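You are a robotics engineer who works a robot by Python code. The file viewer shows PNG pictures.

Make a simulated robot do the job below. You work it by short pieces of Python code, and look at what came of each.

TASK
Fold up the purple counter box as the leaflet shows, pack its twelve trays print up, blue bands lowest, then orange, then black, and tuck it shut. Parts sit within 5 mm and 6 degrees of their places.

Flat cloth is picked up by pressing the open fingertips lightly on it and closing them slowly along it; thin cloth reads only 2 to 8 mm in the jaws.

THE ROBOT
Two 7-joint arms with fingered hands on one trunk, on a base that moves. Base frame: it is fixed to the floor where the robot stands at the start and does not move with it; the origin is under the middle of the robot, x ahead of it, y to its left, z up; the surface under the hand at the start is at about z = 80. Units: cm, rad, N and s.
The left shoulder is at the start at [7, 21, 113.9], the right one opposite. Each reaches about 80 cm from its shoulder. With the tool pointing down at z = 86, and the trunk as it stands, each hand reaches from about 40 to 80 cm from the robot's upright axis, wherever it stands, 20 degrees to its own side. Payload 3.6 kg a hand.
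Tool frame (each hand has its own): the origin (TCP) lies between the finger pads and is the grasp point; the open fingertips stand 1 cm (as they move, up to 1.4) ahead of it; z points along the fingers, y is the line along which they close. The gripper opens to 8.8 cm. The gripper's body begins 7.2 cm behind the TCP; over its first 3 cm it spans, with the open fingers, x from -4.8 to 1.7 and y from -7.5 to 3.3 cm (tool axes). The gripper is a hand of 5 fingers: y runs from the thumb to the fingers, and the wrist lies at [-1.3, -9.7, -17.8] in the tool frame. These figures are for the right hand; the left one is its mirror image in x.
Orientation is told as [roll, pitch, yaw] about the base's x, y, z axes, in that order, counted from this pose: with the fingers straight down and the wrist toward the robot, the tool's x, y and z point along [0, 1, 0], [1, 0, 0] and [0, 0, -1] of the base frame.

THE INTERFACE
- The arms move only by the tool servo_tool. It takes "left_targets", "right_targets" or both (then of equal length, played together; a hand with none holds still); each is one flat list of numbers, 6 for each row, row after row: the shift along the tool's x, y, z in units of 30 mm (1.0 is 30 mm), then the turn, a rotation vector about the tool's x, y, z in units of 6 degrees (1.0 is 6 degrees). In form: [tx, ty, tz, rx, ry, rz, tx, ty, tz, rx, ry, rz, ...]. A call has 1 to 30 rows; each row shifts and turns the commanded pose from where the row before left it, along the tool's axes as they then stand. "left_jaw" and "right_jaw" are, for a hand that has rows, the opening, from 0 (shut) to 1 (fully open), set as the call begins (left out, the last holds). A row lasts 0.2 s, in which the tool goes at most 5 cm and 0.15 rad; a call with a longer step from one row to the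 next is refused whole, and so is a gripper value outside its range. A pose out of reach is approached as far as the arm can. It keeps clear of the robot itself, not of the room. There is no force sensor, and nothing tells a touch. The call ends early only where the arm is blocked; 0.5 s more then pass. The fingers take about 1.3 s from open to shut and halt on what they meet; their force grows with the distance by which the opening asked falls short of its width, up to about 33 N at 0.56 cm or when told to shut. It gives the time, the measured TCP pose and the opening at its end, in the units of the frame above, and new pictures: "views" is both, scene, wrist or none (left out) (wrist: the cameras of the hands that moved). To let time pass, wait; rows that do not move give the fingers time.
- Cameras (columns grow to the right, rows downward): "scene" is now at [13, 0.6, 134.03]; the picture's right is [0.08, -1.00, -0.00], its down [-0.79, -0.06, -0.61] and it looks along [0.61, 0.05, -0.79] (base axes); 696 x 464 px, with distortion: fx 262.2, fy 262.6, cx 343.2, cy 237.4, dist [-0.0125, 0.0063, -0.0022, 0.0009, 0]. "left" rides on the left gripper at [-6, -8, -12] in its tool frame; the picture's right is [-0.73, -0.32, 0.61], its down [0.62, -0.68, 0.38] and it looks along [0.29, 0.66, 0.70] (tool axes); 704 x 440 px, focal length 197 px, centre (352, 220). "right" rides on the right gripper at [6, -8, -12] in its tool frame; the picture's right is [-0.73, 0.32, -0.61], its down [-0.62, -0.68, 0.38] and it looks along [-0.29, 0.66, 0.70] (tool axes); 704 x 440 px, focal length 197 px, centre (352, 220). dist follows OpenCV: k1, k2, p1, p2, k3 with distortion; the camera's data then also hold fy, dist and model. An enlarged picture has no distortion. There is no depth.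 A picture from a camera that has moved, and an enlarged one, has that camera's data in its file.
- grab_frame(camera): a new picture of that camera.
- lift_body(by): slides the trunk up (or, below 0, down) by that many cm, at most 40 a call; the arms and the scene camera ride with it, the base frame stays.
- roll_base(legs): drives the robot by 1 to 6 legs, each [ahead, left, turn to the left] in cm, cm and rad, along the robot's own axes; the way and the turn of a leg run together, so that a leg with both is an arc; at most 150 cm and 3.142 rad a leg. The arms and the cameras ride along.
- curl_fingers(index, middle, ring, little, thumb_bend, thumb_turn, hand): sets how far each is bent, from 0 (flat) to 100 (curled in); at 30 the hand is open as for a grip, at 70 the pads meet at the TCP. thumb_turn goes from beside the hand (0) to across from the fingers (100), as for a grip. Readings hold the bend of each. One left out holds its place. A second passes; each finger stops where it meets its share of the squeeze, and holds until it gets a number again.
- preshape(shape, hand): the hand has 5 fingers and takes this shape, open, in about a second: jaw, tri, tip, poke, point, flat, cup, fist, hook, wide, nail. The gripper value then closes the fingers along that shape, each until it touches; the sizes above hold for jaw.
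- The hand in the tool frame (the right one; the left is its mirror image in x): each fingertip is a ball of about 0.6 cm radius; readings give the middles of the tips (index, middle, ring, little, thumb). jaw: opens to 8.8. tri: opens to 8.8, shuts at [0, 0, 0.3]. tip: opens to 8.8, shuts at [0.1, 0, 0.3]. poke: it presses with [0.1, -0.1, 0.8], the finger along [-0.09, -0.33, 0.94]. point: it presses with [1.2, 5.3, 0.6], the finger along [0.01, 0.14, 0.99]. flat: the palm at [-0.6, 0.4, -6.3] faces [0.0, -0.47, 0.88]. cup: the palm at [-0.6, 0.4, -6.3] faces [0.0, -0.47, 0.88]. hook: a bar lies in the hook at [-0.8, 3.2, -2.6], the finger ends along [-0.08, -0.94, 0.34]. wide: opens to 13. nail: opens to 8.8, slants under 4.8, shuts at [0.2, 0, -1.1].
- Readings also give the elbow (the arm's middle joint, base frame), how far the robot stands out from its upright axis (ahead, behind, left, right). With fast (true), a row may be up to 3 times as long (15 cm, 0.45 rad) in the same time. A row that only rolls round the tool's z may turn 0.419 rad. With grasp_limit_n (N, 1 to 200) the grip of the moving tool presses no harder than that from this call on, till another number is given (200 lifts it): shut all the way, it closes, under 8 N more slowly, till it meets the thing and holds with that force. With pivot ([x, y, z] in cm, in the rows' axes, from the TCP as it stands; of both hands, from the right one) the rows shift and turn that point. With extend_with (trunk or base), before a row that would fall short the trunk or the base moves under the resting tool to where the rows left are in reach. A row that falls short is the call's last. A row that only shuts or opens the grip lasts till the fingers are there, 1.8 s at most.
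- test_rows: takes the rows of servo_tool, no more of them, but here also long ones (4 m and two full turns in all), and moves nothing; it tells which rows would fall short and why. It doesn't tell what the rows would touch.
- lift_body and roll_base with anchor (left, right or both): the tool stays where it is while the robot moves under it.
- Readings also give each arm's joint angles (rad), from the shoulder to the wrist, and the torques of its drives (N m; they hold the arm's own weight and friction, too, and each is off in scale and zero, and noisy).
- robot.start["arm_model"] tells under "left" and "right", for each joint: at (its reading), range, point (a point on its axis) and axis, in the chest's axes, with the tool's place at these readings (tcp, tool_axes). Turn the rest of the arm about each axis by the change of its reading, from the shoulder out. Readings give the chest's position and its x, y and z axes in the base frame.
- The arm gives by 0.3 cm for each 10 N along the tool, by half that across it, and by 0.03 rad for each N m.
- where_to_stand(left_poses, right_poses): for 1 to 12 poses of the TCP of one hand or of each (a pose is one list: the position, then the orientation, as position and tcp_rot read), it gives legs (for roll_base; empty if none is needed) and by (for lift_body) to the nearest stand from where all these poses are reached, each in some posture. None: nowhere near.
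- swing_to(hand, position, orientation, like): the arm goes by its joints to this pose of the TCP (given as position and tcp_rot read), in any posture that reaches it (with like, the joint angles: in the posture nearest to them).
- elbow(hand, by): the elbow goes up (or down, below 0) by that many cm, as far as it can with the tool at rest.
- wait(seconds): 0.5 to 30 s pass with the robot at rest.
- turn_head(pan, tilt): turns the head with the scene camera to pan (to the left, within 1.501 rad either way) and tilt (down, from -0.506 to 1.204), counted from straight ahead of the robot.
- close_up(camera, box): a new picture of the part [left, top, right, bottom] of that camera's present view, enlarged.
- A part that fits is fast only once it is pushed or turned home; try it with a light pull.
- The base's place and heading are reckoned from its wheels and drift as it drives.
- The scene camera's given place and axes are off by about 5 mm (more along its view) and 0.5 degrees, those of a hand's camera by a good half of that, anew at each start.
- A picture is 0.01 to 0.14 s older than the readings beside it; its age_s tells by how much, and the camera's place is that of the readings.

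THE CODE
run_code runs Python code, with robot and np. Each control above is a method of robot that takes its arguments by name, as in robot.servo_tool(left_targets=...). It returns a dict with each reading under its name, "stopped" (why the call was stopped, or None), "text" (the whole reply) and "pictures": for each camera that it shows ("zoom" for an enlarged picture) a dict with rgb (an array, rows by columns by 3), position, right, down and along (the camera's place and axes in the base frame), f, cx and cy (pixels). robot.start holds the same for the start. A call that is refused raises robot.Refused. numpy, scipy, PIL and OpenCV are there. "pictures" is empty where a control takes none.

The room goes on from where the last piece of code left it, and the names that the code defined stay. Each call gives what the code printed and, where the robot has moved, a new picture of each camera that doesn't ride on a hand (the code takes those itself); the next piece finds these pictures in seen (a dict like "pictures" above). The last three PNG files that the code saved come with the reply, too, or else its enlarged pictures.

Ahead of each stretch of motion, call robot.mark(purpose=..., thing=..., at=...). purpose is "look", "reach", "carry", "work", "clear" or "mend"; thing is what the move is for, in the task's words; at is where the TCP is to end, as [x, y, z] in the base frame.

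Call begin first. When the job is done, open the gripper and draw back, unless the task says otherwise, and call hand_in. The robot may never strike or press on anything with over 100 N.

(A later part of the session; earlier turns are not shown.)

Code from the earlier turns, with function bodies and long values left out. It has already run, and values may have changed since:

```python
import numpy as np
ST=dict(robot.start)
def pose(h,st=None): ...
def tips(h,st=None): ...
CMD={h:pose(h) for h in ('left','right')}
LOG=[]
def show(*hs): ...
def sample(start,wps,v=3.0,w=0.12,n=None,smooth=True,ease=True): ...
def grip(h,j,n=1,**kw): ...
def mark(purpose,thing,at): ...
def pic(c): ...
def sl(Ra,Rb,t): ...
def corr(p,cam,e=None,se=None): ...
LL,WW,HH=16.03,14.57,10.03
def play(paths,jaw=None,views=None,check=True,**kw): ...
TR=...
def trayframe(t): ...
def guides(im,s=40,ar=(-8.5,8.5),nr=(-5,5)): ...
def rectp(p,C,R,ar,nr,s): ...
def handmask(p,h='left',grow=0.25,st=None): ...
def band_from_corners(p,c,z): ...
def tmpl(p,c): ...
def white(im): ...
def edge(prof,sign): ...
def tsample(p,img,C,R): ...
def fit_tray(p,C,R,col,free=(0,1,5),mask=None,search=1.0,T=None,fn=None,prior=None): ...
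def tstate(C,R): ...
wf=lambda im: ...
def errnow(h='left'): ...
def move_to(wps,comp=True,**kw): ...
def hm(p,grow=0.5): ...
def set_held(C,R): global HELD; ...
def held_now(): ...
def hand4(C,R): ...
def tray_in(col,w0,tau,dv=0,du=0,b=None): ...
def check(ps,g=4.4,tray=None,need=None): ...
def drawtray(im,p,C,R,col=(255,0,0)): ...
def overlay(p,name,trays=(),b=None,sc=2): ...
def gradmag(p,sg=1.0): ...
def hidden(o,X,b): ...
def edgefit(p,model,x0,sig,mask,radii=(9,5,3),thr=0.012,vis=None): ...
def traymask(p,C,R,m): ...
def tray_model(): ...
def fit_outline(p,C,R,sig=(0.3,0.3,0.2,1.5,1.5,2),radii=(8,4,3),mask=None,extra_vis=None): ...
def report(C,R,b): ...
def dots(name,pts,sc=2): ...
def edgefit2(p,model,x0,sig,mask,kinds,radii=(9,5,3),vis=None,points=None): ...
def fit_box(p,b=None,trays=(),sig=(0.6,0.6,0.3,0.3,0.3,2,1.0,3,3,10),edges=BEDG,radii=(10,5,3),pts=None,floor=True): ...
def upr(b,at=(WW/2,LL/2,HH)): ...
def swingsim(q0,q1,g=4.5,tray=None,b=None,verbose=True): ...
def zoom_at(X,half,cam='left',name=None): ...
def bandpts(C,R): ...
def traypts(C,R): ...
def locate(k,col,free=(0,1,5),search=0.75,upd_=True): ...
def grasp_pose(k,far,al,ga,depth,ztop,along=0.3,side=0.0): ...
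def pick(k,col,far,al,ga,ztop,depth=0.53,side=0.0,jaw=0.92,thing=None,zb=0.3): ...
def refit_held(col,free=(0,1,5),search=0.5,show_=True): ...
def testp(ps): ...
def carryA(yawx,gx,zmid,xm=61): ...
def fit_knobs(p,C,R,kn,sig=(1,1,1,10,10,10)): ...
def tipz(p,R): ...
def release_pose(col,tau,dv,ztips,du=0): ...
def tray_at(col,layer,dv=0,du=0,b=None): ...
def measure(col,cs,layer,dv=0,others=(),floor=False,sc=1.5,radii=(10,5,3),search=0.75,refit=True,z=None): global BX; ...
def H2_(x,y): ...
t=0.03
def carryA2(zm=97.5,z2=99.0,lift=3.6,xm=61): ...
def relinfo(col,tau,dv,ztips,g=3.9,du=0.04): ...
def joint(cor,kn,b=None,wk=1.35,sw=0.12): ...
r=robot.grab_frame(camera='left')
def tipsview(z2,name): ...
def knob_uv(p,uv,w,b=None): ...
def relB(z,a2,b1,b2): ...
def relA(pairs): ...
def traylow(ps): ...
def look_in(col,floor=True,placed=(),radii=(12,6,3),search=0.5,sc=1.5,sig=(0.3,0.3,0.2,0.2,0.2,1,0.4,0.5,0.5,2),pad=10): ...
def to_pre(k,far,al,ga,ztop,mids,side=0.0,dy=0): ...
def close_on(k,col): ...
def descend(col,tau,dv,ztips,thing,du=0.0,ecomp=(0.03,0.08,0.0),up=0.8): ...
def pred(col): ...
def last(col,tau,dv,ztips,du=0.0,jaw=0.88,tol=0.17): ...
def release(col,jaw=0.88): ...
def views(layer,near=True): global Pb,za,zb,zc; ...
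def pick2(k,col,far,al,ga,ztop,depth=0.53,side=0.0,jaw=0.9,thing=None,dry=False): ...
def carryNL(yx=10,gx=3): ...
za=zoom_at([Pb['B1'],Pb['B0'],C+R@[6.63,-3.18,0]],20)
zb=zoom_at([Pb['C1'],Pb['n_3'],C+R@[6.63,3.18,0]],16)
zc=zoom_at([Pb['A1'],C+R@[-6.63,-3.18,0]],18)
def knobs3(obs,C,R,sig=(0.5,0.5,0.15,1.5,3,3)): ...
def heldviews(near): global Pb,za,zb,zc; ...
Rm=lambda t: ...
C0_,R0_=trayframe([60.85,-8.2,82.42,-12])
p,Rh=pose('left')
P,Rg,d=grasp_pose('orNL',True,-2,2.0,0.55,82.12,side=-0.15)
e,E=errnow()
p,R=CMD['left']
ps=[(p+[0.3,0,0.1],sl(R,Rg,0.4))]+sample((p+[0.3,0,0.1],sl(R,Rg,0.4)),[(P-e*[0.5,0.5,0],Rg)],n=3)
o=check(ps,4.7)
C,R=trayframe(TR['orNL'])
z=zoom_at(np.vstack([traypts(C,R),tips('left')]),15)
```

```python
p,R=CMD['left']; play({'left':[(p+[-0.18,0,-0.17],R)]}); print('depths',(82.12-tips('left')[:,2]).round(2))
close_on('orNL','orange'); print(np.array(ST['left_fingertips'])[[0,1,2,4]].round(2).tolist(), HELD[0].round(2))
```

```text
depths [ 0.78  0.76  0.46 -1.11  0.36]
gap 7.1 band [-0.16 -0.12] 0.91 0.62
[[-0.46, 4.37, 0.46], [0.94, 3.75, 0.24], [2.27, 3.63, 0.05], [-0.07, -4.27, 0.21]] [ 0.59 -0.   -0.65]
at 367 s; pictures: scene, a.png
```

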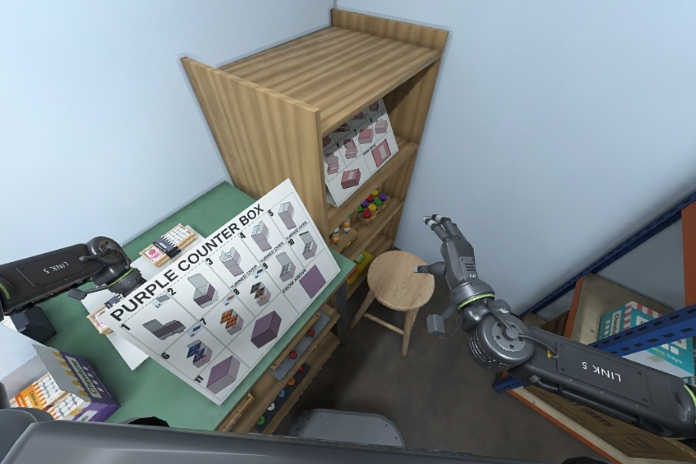

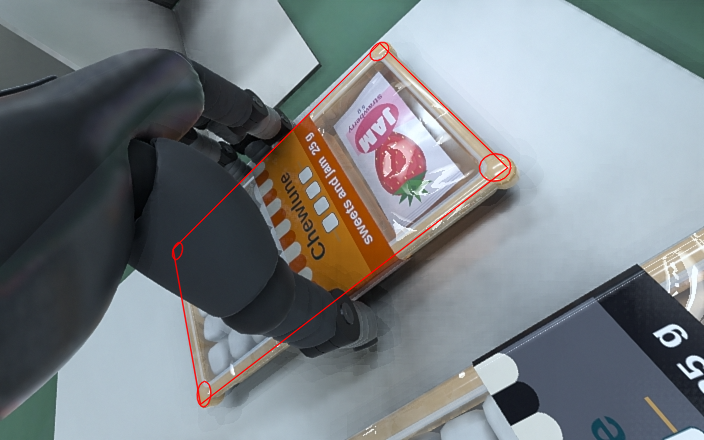

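```python
grip('left',0.0,grasp_limit_n=12); print(ST['left_finger_gap'],np.array(ST['left_fingertips'])[[0,1,2,4]].round(2).tolist())
refit_held('orange',free=(0,1,5),search=0.5); print(HELD[0].round(2)); overlay(zoom_at(np.vstack([traypts(*held_now()),tips('left')]),15),'a.png',[held_now()],sc=1.5)
```

```text
6.92 [[-0.42, 4.18, 0.5], [0.94, 3.75, 0.24], [2.29, 3.71, -0.02], [-0.15, -3.93, 0.24]]
band [0.01 0.17 1.31] 0.91 0.56
[ 0.59  0.16 -0.65]
at 367 s; pictures: scene, a.png
```

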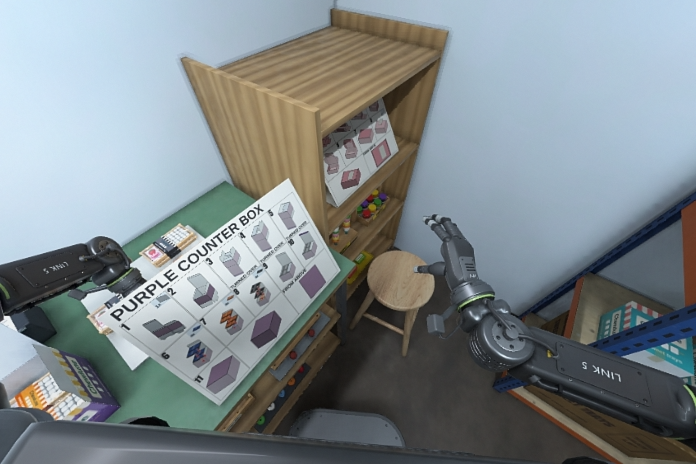

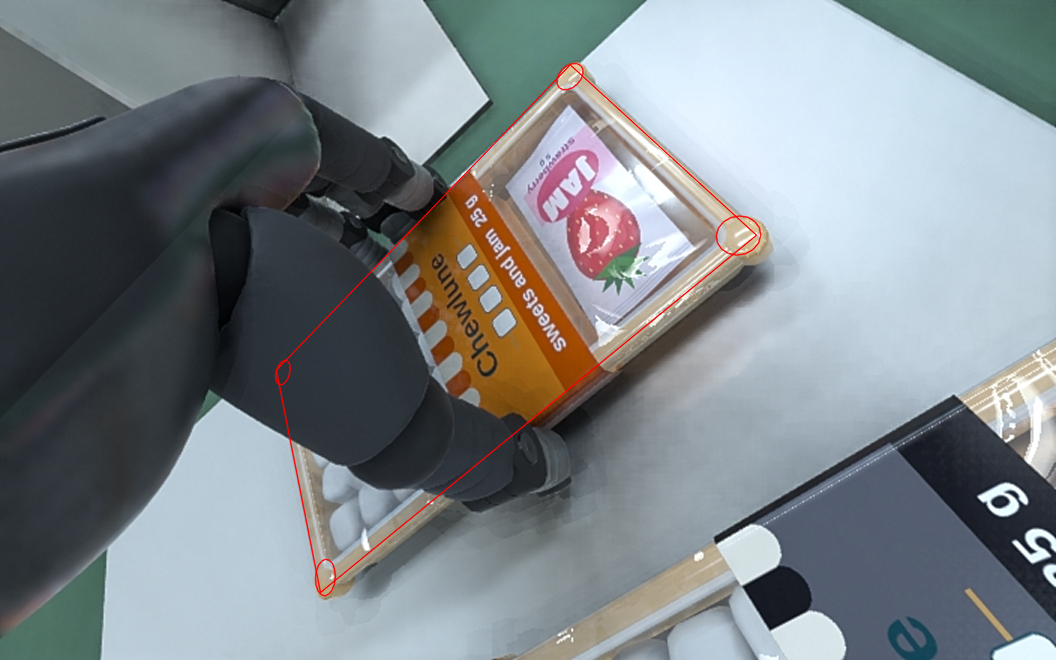

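```python
P_,R_=CMD['left']; ENT=hand4(*tray_in('A',15.0,25,dv=1.6))
wps=carryNL(); ps=sample(CMD['left'],wps[:1],n=2); o=check(ps,3.9,tray=HELD); print([round(float(x['m']),2) for x in o])
mark('carry','third orange tray',ENT[0]); play({'left':ps}); show('left'); print(np.array(ST['left_fingertips'])[[0,1,2,4]].round(2).tolist())
refit_held('orange',free=(0,1,5),search=0.5); print(HELD[0].round(2)); overlay(zoom_at(np.vstack([traypts(*held_now()),tips('left')]),15),'a.png',[held_now()],sc=1.5)
```

```text
rows 2 {} arm: m 0.09 clr 7.2 err 0.0 [ 0.95  1.3  -1.58  1.24 -1.06  1.31  0.71] [ 53.   9. 120.]
[0.09, 0.1]
left p [61.23 -7.91 84.52] z [ 0.09 -0.03 -1.  ] y [-1.    0.04 -0.09] err [ 0.03  0.11 -0.03] 0.2deg gap 6.92 q [ 0.95  1.32 -1.57  1.26 -1.06  1.31  0.71]
[[-0.48, 3.97, 0.57], [0.89, 3.67, 0.39], [2.33, 3.57, 0.0], [0.05, -3.92, 0.27]]
band [ 0.17 -0.18 -2.02] 0.84 0.59
[ 0.41  0.   -0.66]
at 368 s; pictures: scene, a.png
```

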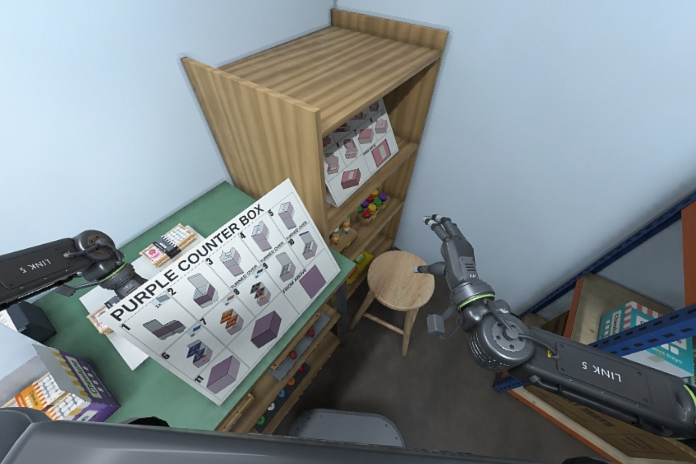

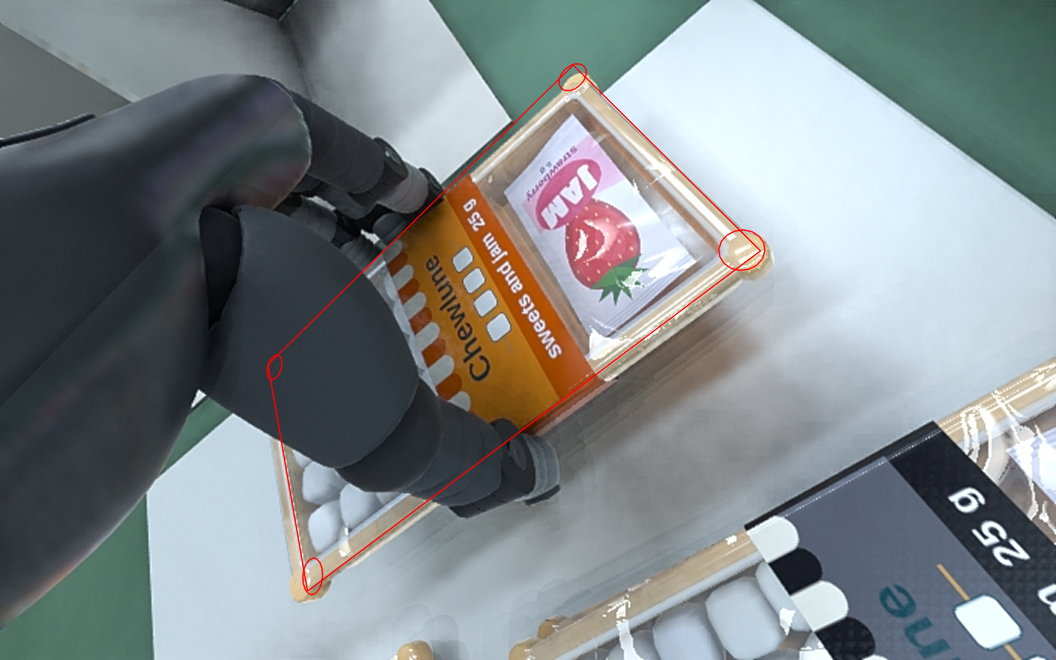

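```python
z=zoom_at(np.vstack([traypts(*held_now()),tips('left')]),15); H15=lambda x,y:np.array([(x+.5)/1.5-.5,(y+.5)/1.5-.5])
C,R=knobs3([(z,(1,1),H15(579,82)),(z,(1,-1),H15(748,254)),(z,(-1,-1),H15(305,583))],*held_now(),sig=(0.5,0.5,0.2,2,6,3)); set_held(C,R); print(HELD[0].round(2))
ENT=hand4(*tray_in('A',15.0,25,dv=1.6)); wps=carryNL()[1:]
ps=sample(CMD['left'],wps,v=3.0,w=0.1); o=check(ps,3.9,tray=HELD,need={'*':0.5}); print(testp(ps)); print([round(float(x['m']),2) for x in o])
play({'left':ps}); show('left'); print(np.array(ST['left_fingertips'])[[0,1,2,4]].round(2).tolist()); heldviews(False)
```

```text
knobs [ 0.03 -0.11  0.06 -0.28  2.24  0.33] [-0.2  0.2  0.1  0.   0.1 -0.2]
[ 0.37 -0.1  -0.71]
rows 13 {'w': (1.1, 'tray', 12)} arm: m 0.13 clr 8.4 err 0.0 [ 1.13  2.15 -1.7   1.8  -1.34  1.21  0.52] [ 41.  27. 132.]
every row is in reach
[0.13, 0.15, 0.17, 0.15, 0.14, 0.15, 0.16, 0.16, 0.16, 0.17, 0.19, 0.2, 0.21]
left p [62.02 16.06 97.46] z [ 0.44 -0.02 -0.9 ] y [-0.89  0.08 -0.44] err [-0.16 -0.08 -0.08] 0.1deg gap 6.81 q [ 1.01  2.16 -1.65  1.81 -1.28  1.14  0.49]
[[-0.37, 4.02, 0.43], [0.9, 3.7, 0.29], [2.33, 3.57, 0.0], [-0.04, -3.93, 0.19]]
at 372 s; pictures: scene, a.png, b.png, c.png
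```

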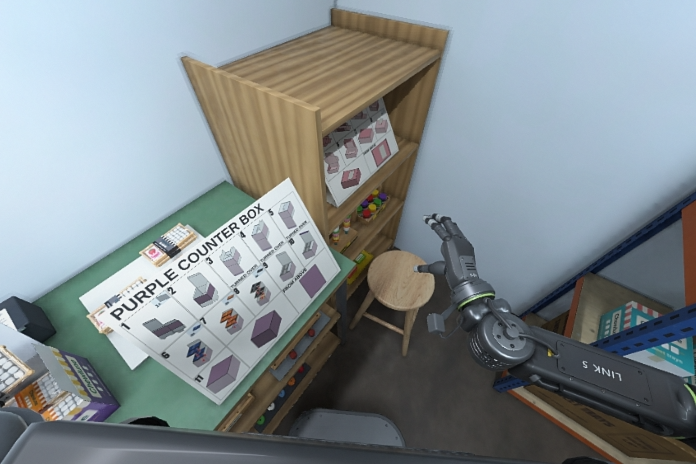

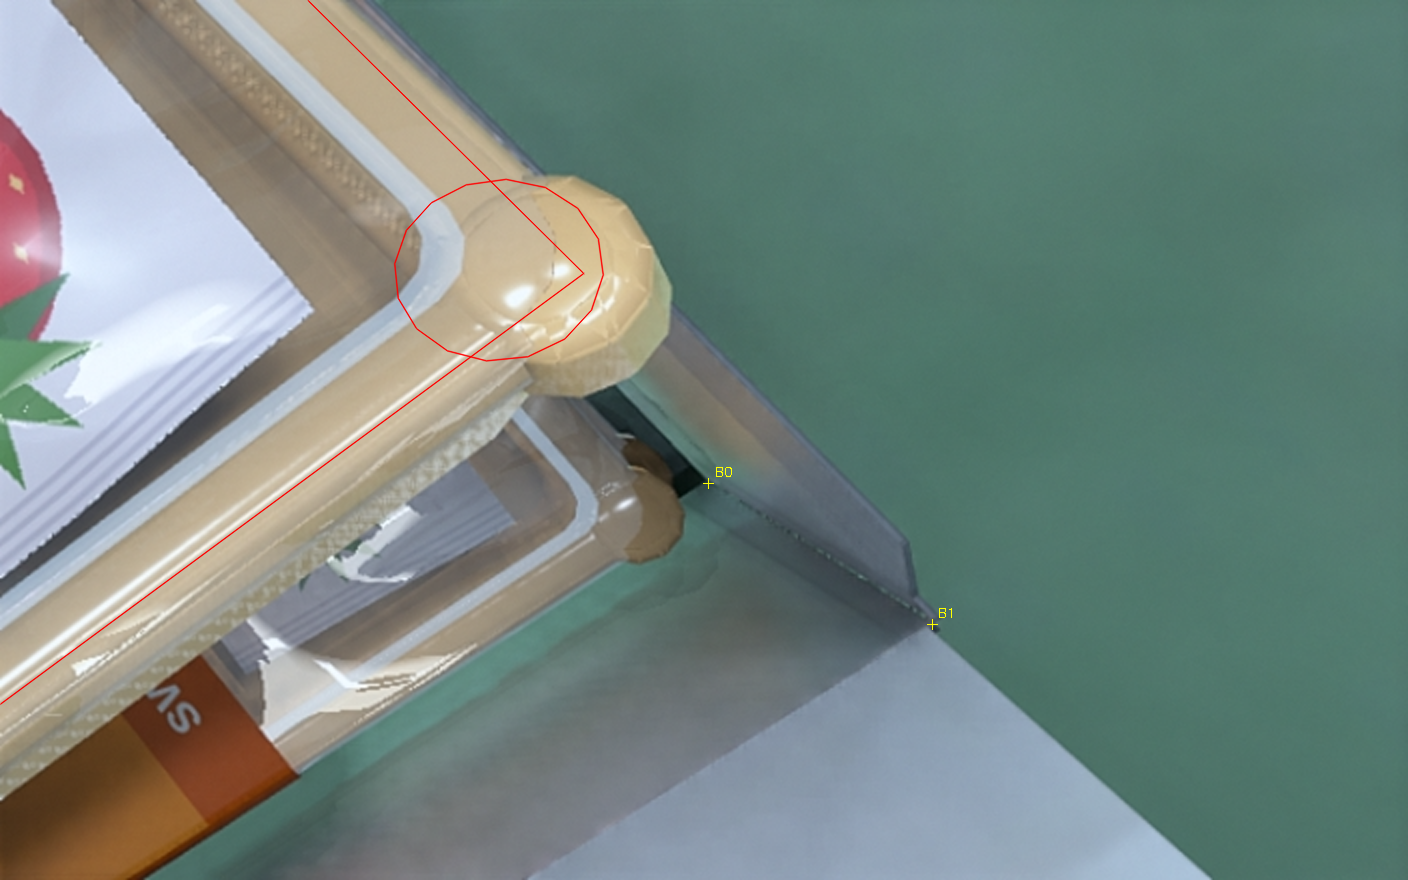

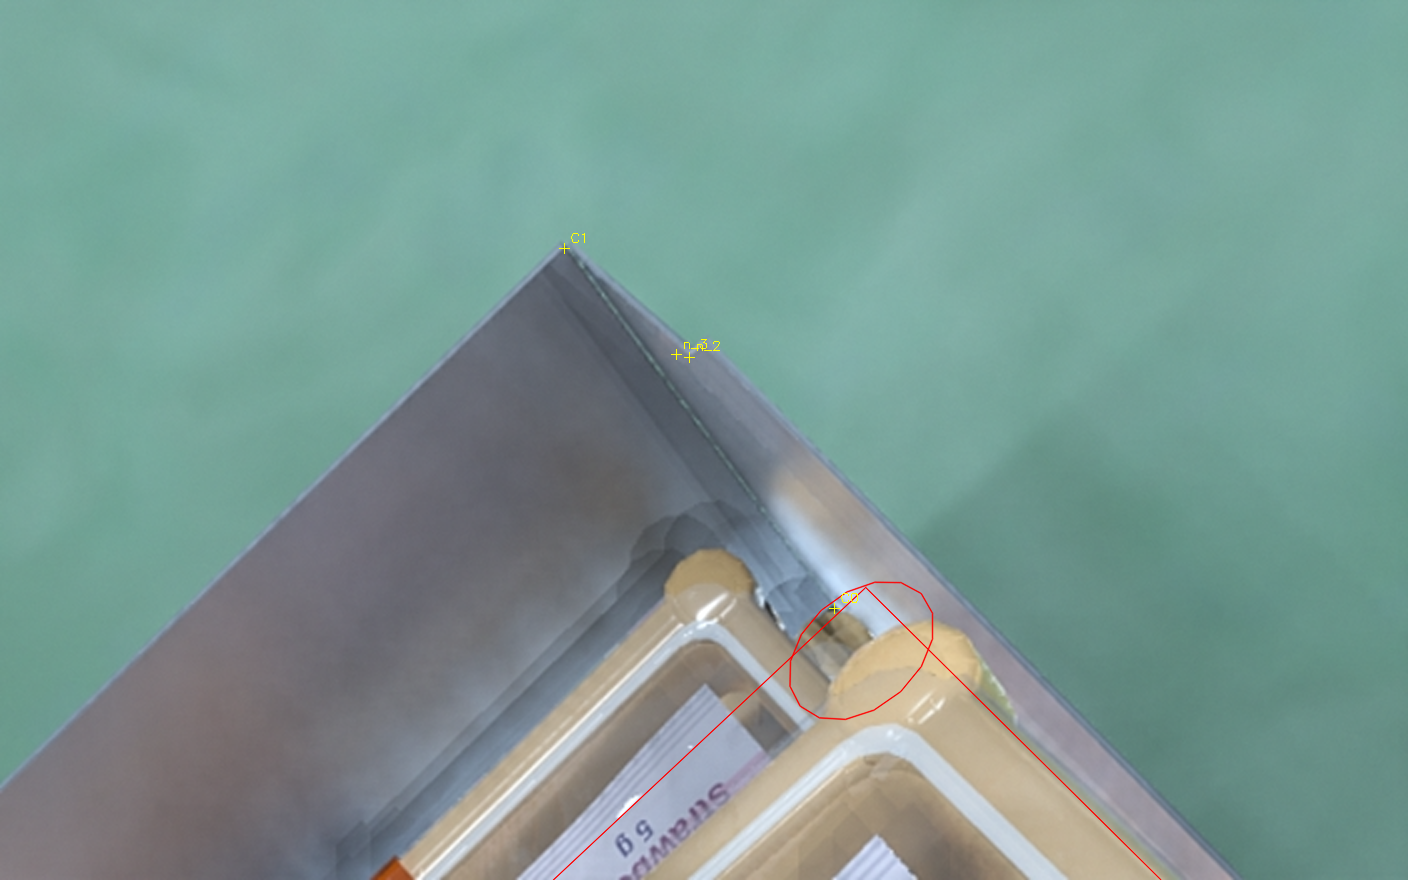

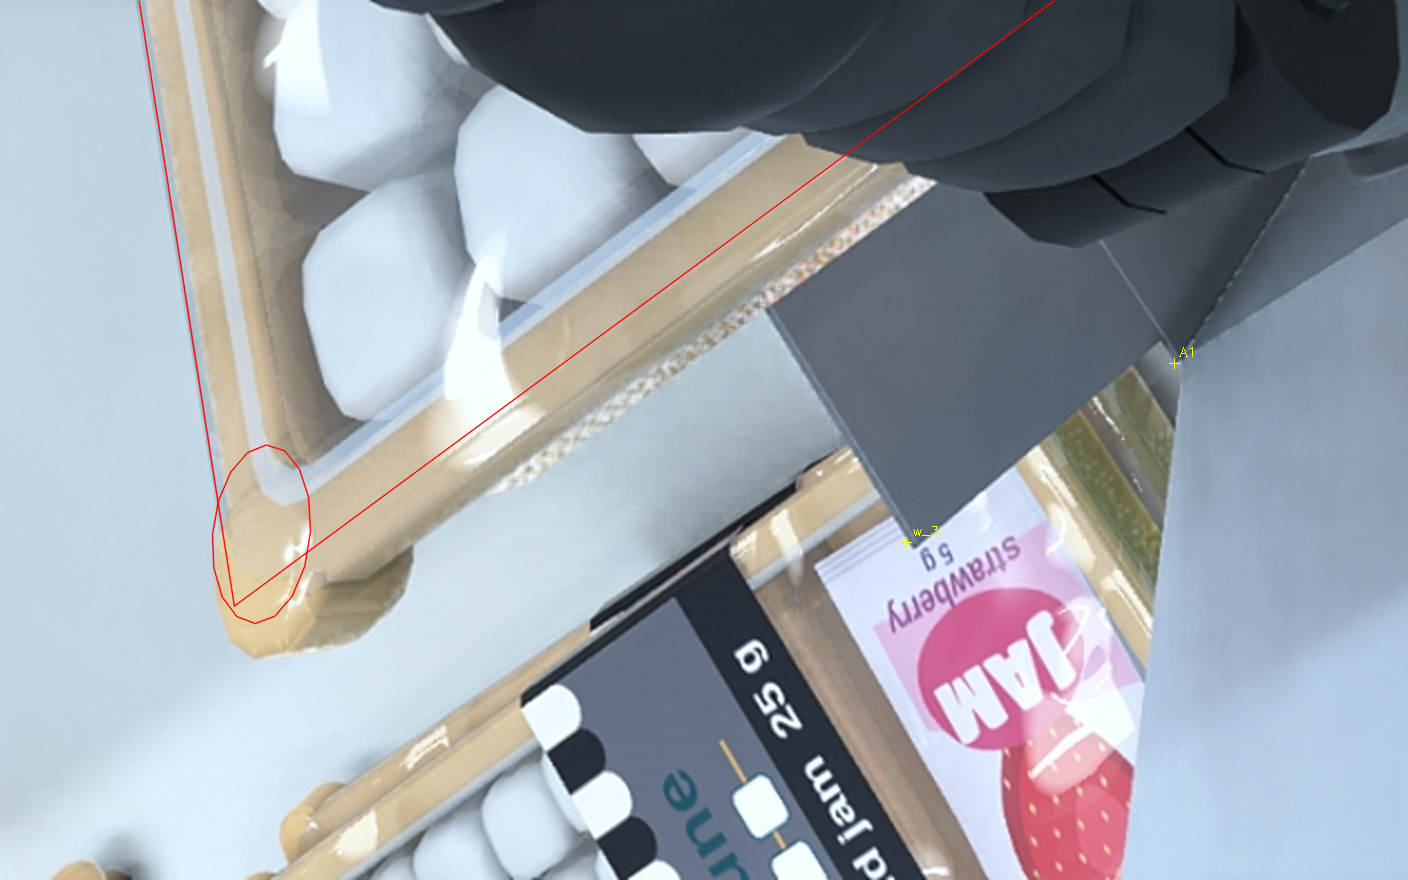

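```python
C,R=knobs3([(za,(1,-1),H2_(556,268)),(zb,(1,1),H2_(903,680)),(zc,(-1,-1),H2_(272,573))],*held_now()); set_held(C,R)
cor=[(za,(WW-t,t,0.0),H2_(705,481)),(za,(WW-t,t,HH),H2_(928,620)),(zb,(WW-t,LL-t,HH),H2_(568,247)),(zc,(t,t,HH),H2_(1181,363))]
kn=[('A3',za,(1,-1),H2_(638,516)),('B3',zb,(1,1),H2_(709,586))]
bj=joint(cor,kn); print(bj['p'],bj['phi']); report(C,R,bj); BX=upr(bj); BX['l']=-41
descend('A',24,0.03,86.08,'third orange tray',du=0.03,ecomp=(-0.03,-0.03,0))
C,R=held_now(); report(C,R,BX); heldviews(False)
```

```text
knobs [ 0.14 -0.15 -0.06 -0.27  2.02  1.06] [-0.1  0.1  0.1 -0.2 -0.   0.1]
[ 0.03 -0.01  0.01 -0.05  0.02  0.23 -0.31  0.  ] {'A3': array([7.14, 3.86, 1.  ]), 'B3': array([ 6.98, 12.05,  1.  ])}
[ 0.  -0.1  0.1 -0.  -0.   0.1 -0.1 -0.  -0.  -0.   0.  -0.  -0.   0. ]
[68.06  8.32 80.31] 91.97638371829515
centre uvw [ 7.26  6.66 17.84] gapT [0.26 0.2 ] gapN [0.28 0.33] yaw 1.4 roll -25.3 pitch -2.3 phi 92.0
tau 24 dv 0.03 TCP [63.66 16.05 88.14] pivot v,w [7.08 5.81] ->centre v 4.08 tips v [8.4  8.18 1.3 ] {'Kw': (0.7, 'th'), 'l': (0.89, 'th')}
rows 6 {'T': (0.3, 'tray', 5), 'N': (0.2, 'tray', 3), 'Kw': (0.8, 'th', 5), 'w': (0.3, 'tray', 5), 'n': (0.2, 'tray', 2), 'l': (0.8, 'th', 5)} arm: m 0.29 clr 17.6 err 0.0 [ 1.    1.91 -1.85  1.61 -1.28  0.97  0.49] [ 46.  23. 130.]
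every row is in reach
left p [63.55 16.08 88.92] z [ 0.43  0.02 -0.9 ] y [-0.9   0.1  -0.42] err [ 0.01  0.   -0.02] 0.2deg gap 6.82 q [ 0.97  1.92 -1.83  1.62 -1.26  0.96  0.49]
centre uvw [7.31 5.11 9.29] gapT [0.27 0.31] gapN [0.26 0.21] yaw 1.6 roll -24.0 pitch 0.1 phi 92.0
at 373 s; pictures: scene, a.png, b.png, c.png
```

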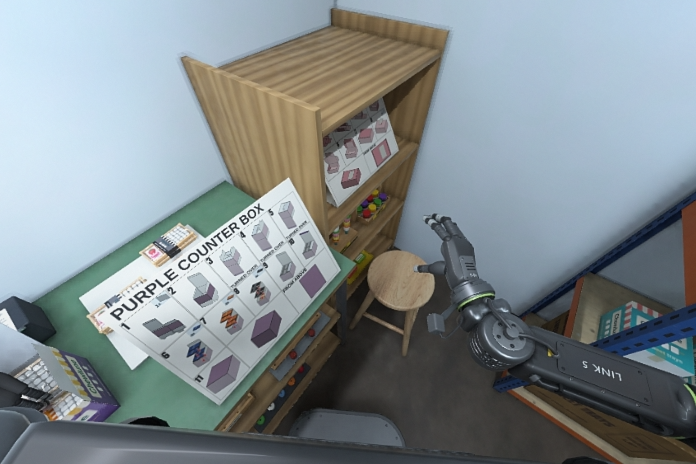

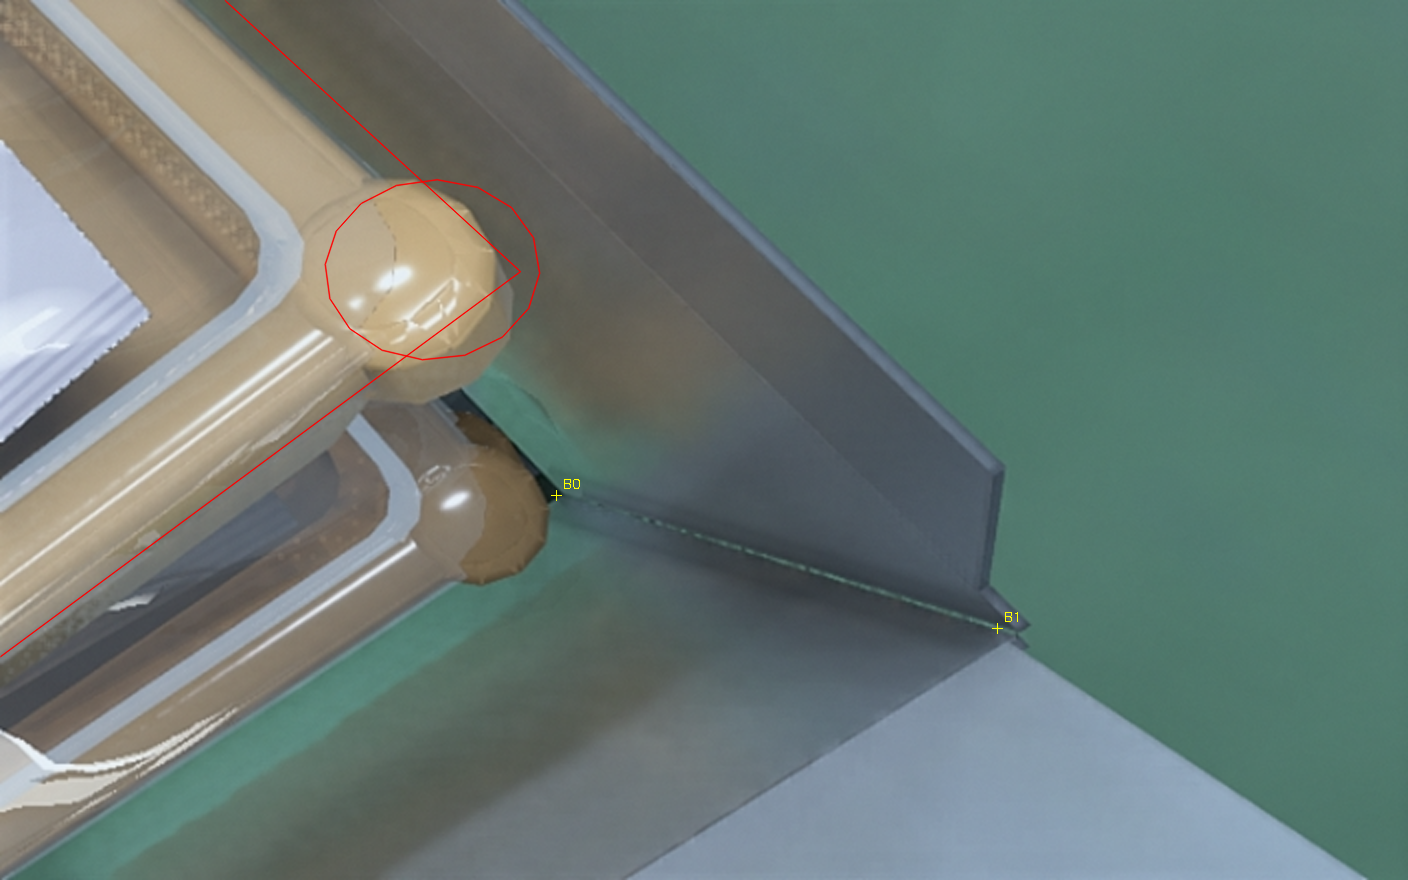

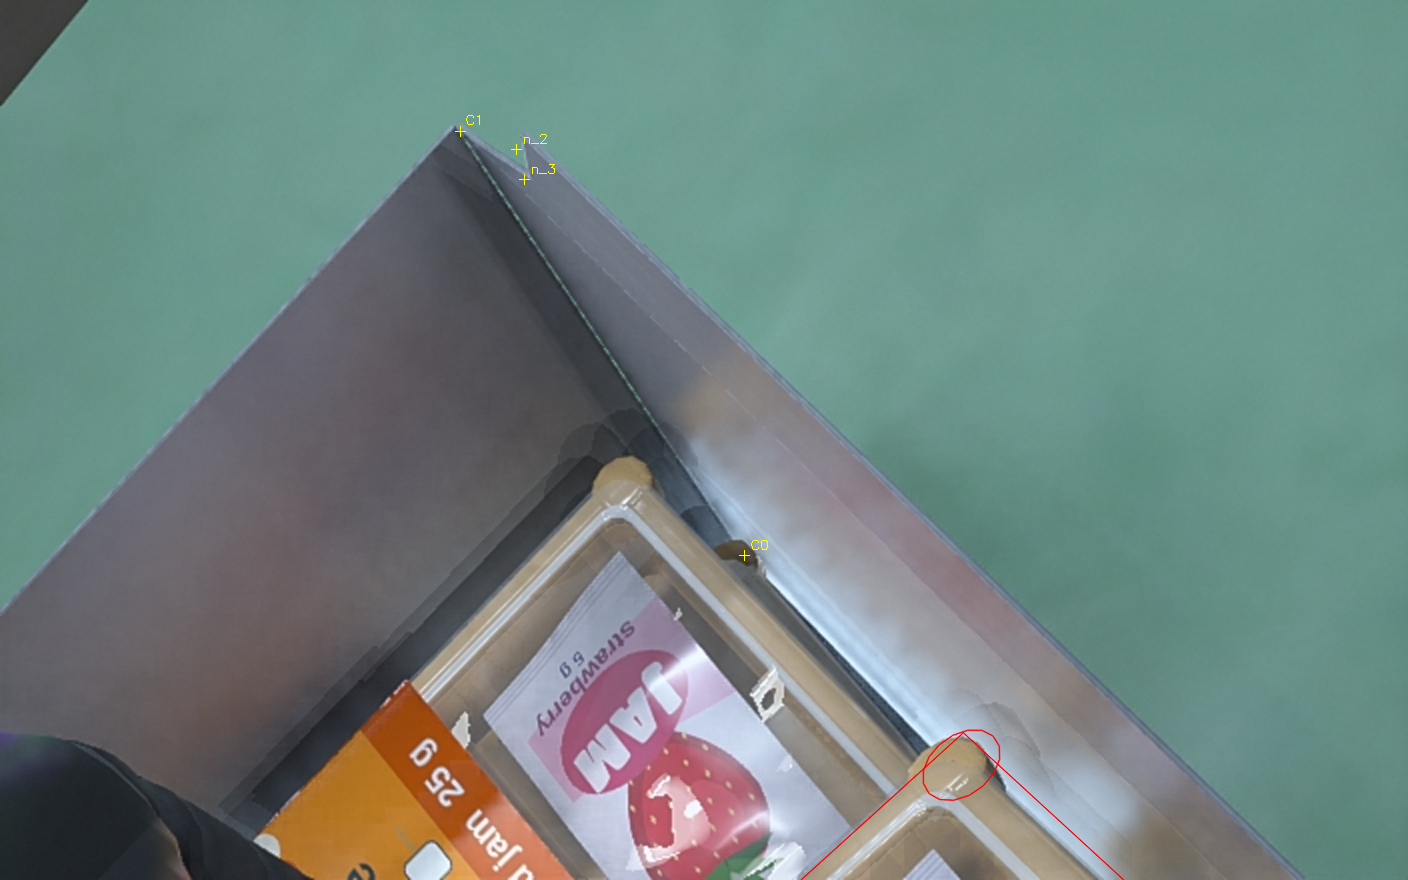

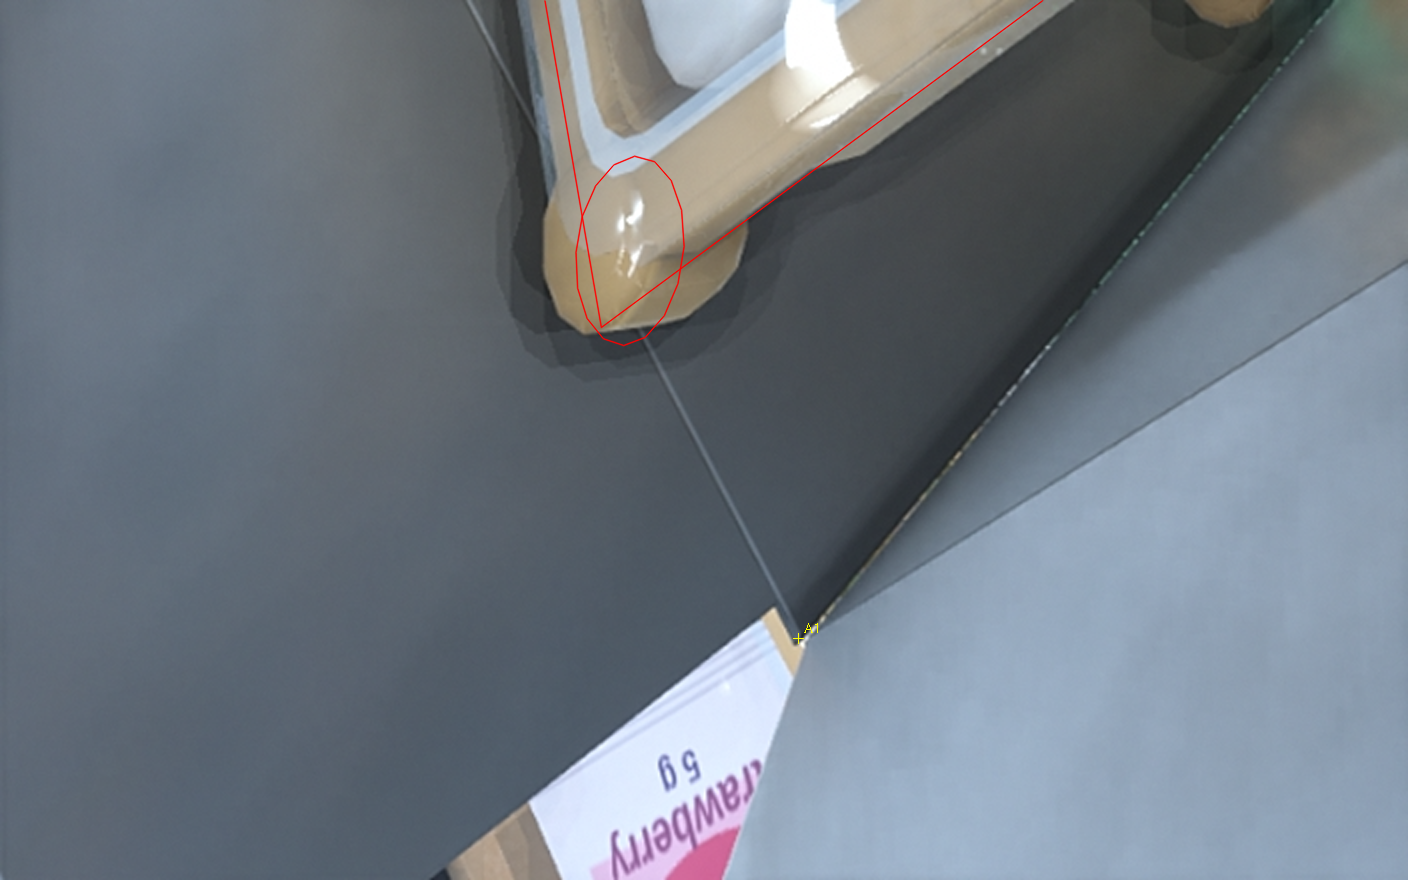

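```python
C,R=knobs3([(za,(1,-1),H2_(397,268)),(zb,(1,1),H2_(948,772)),(zc,(-1,-1),H2_(602,248))],*held_now()); set_held(C,R)
cor=[(za,(WW-t,t,0.0),H2_(560,495)),(za,(WW-t,t,HH),H2_(1016,634)),(zb,(WW-t,LL-t,HH),H2_(457,128)),(zc,(t,t,HH),H2_(803,642))]
kn=[('A3',za,(1,-1),H2_(482,519)),('B3',zb,(1,1),H2_(622,486))]
bj=joint(cor,kn); print(bj['p'],bj['phi']); report(C,R,bj); BX=upr(bj); BX['l']=-41
if last('A',24,0.0,86.08,du=0.05,jaw=0.9): views(3,near=False)
```

```text
knobs [-0.1   0.08  0.05 -0.01  0.84  0.32] [-0.1  0.   0.1  0.   0.1  0. ]
[ 0.04  0.07  0.1  -0.01  0.2  -0.12  0.25 -0.  ] {'A3': array([7.14, 3.84, 1.  ]), 'B3': array([ 6.94, 12.08,  1.  ])}
[ 0.1 -0.3 -0.1  0.   0.3  0.1 -0.1  0.1 -0.  -0.   0.   0.  -0.   0. ]
[68.07  8.38 80.38] 92.23105783681267
centre uvw [7.18 5.26 9.21] gapT [0.14 0.16] gapN [0.39 0.36] yaw 1.6 roll -24.2 pitch -0.7 phi 92.2
tau 24 dv 0.0 TCP [63.85 16.21 88.14] pivot v,w [7.05 5.71] ->centre v 4.05 tips v [8.22 8.06 1.18] {'Kw': (0.58, 'th'), 'l': (0.79, 'th+')}
pivot w 5.49 -> v 3.96 u 7.32 yaw 1.6 tips z [85.96 86.22 86.39 89.43] v [8.22 8.11 1.1 ]
err u -0.02 v -0.05
[35.0, 34.0, 34.0, 37.0, 33.0, 98.0] [[8.24, 8.53, 5.54], [6.65, 8.8, 5.42], [5.42, 8.99, 5.68], [7.3, 0.63, 9.28]]
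at 376 s; pictures: scene, a.png, b.png, c.png
```

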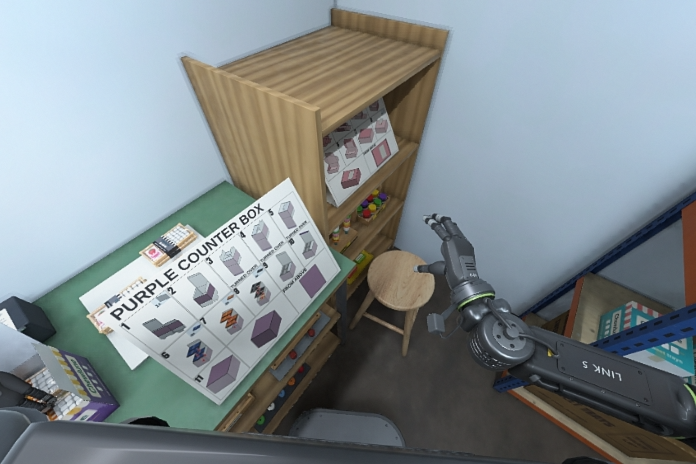

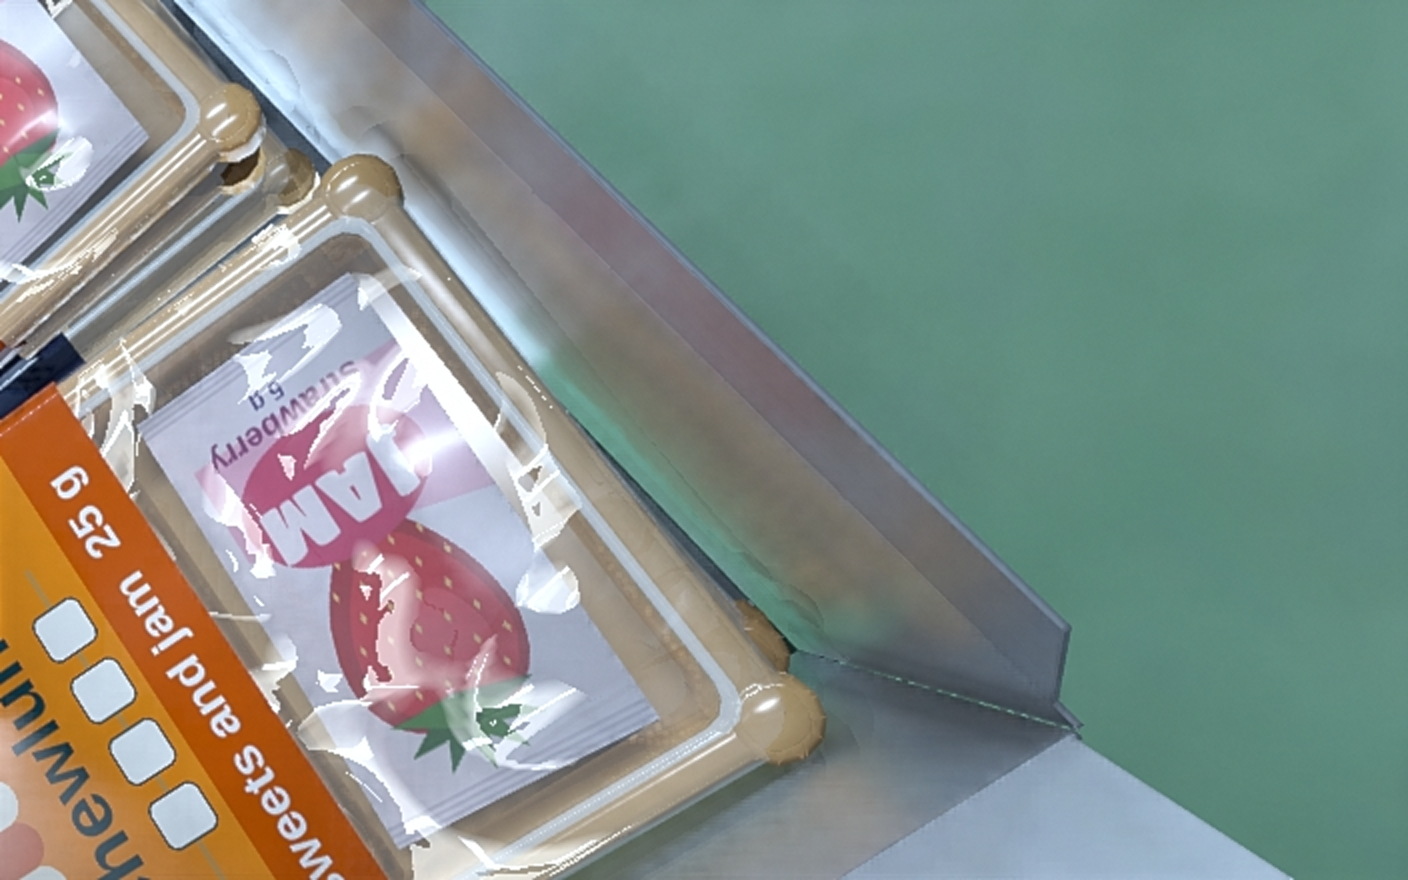

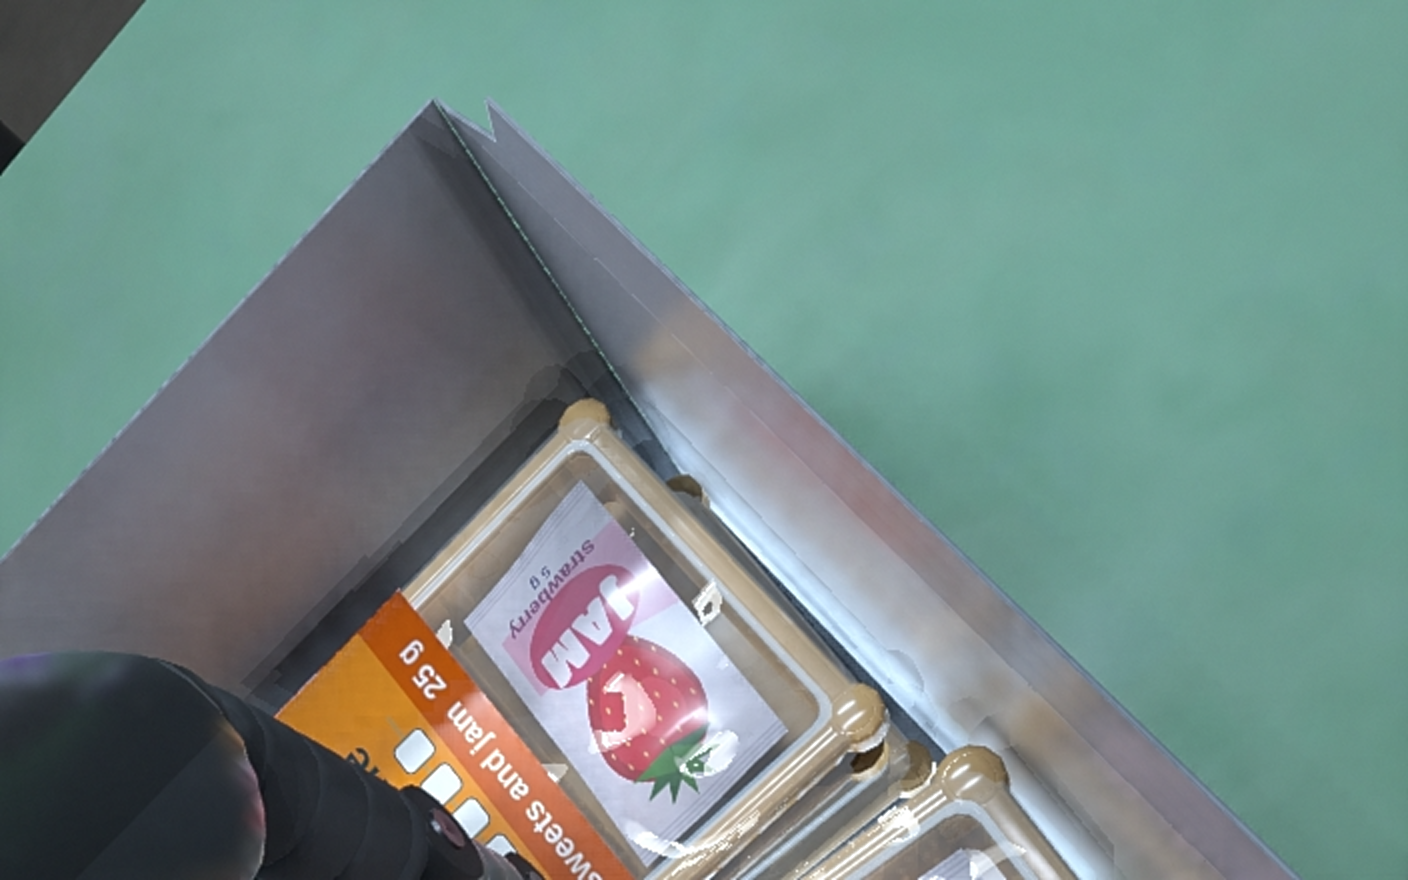

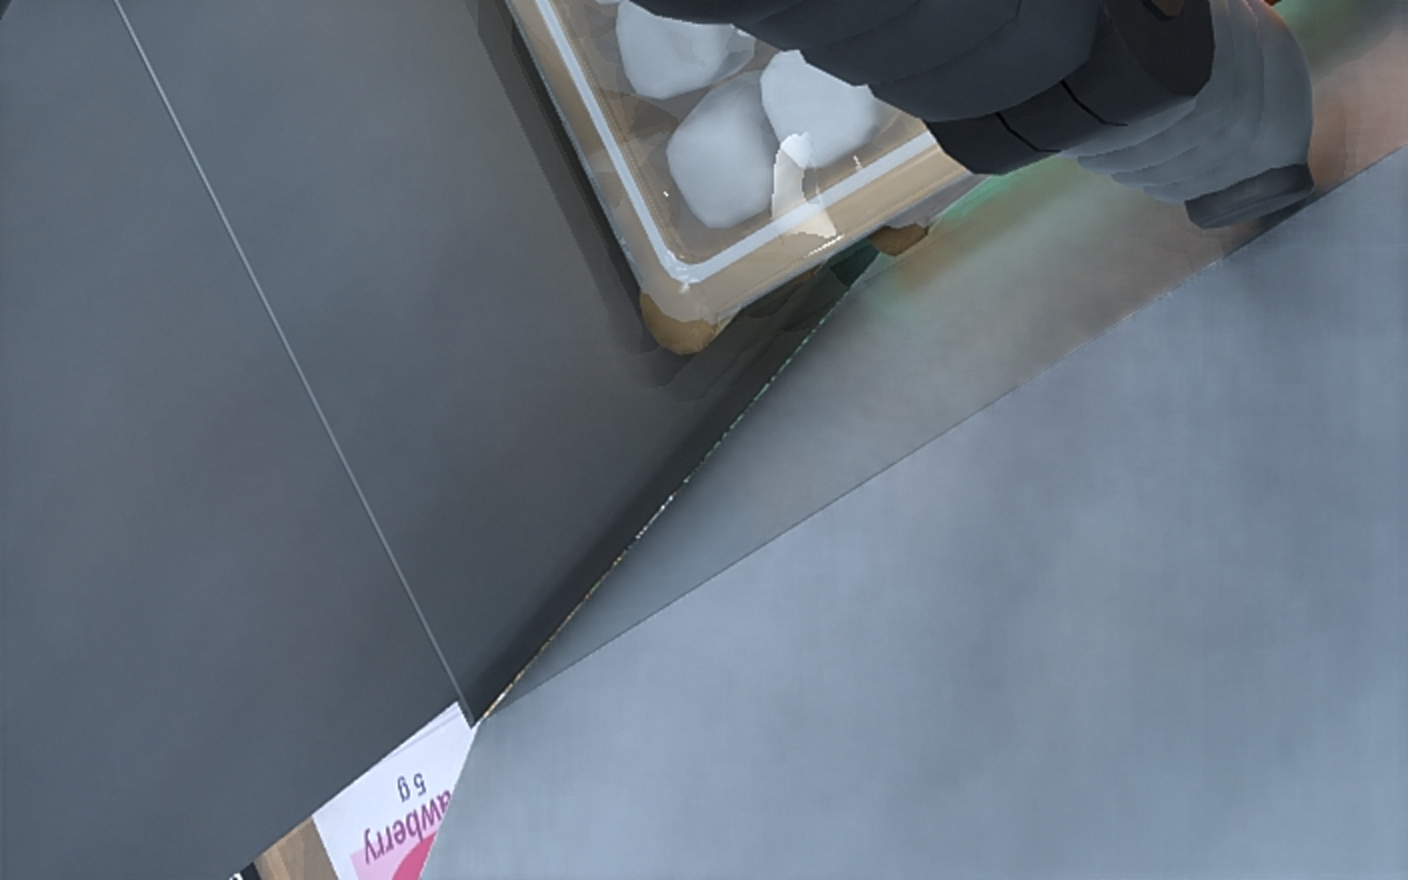

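```python
cor=[(za,(WW-t,t,0.0),H2_(795,652)),(za,(WW-t,t,HH),H2_(1074,730)),(zb,(WW-t,LL-t,HH),H2_(437,100)),(zc,(t,t,HH),H2_(479,722))]
kn=[('A4',za,(1,-1),H2_(778,718)),('A4',za,(1,1),H2_(364,189)),('A4',zc,(-1,-1),H2_(680,314)),('B3',zb,(1,1),H2_(584,421)),('B3',za,(1,-1),H2_(229,116))]
bj=joint(cor,kn); print(bj['p'],bj['phi'])
```

```text
[ 0.07  0.02 -0.02 -0.    0.34 -0.27  0.01 -0.  ] {'A4': array([ 7.13,  3.95, -2.65]), 'B3': array([ 7.02, 11.95,  2.01])}
[ 0.1 -0.8  0.   0.3  0.2  0.2 -0.2 -0.   0.6 -0.6 -0.4  0.5 -0.3  0.1  0.8  0.4 -0.5 -0.3 -2.4  0.7]
[68.11  8.37 80.34] 92.23937510838289
at 376 s; pictures: none, as the robot has not moved
```

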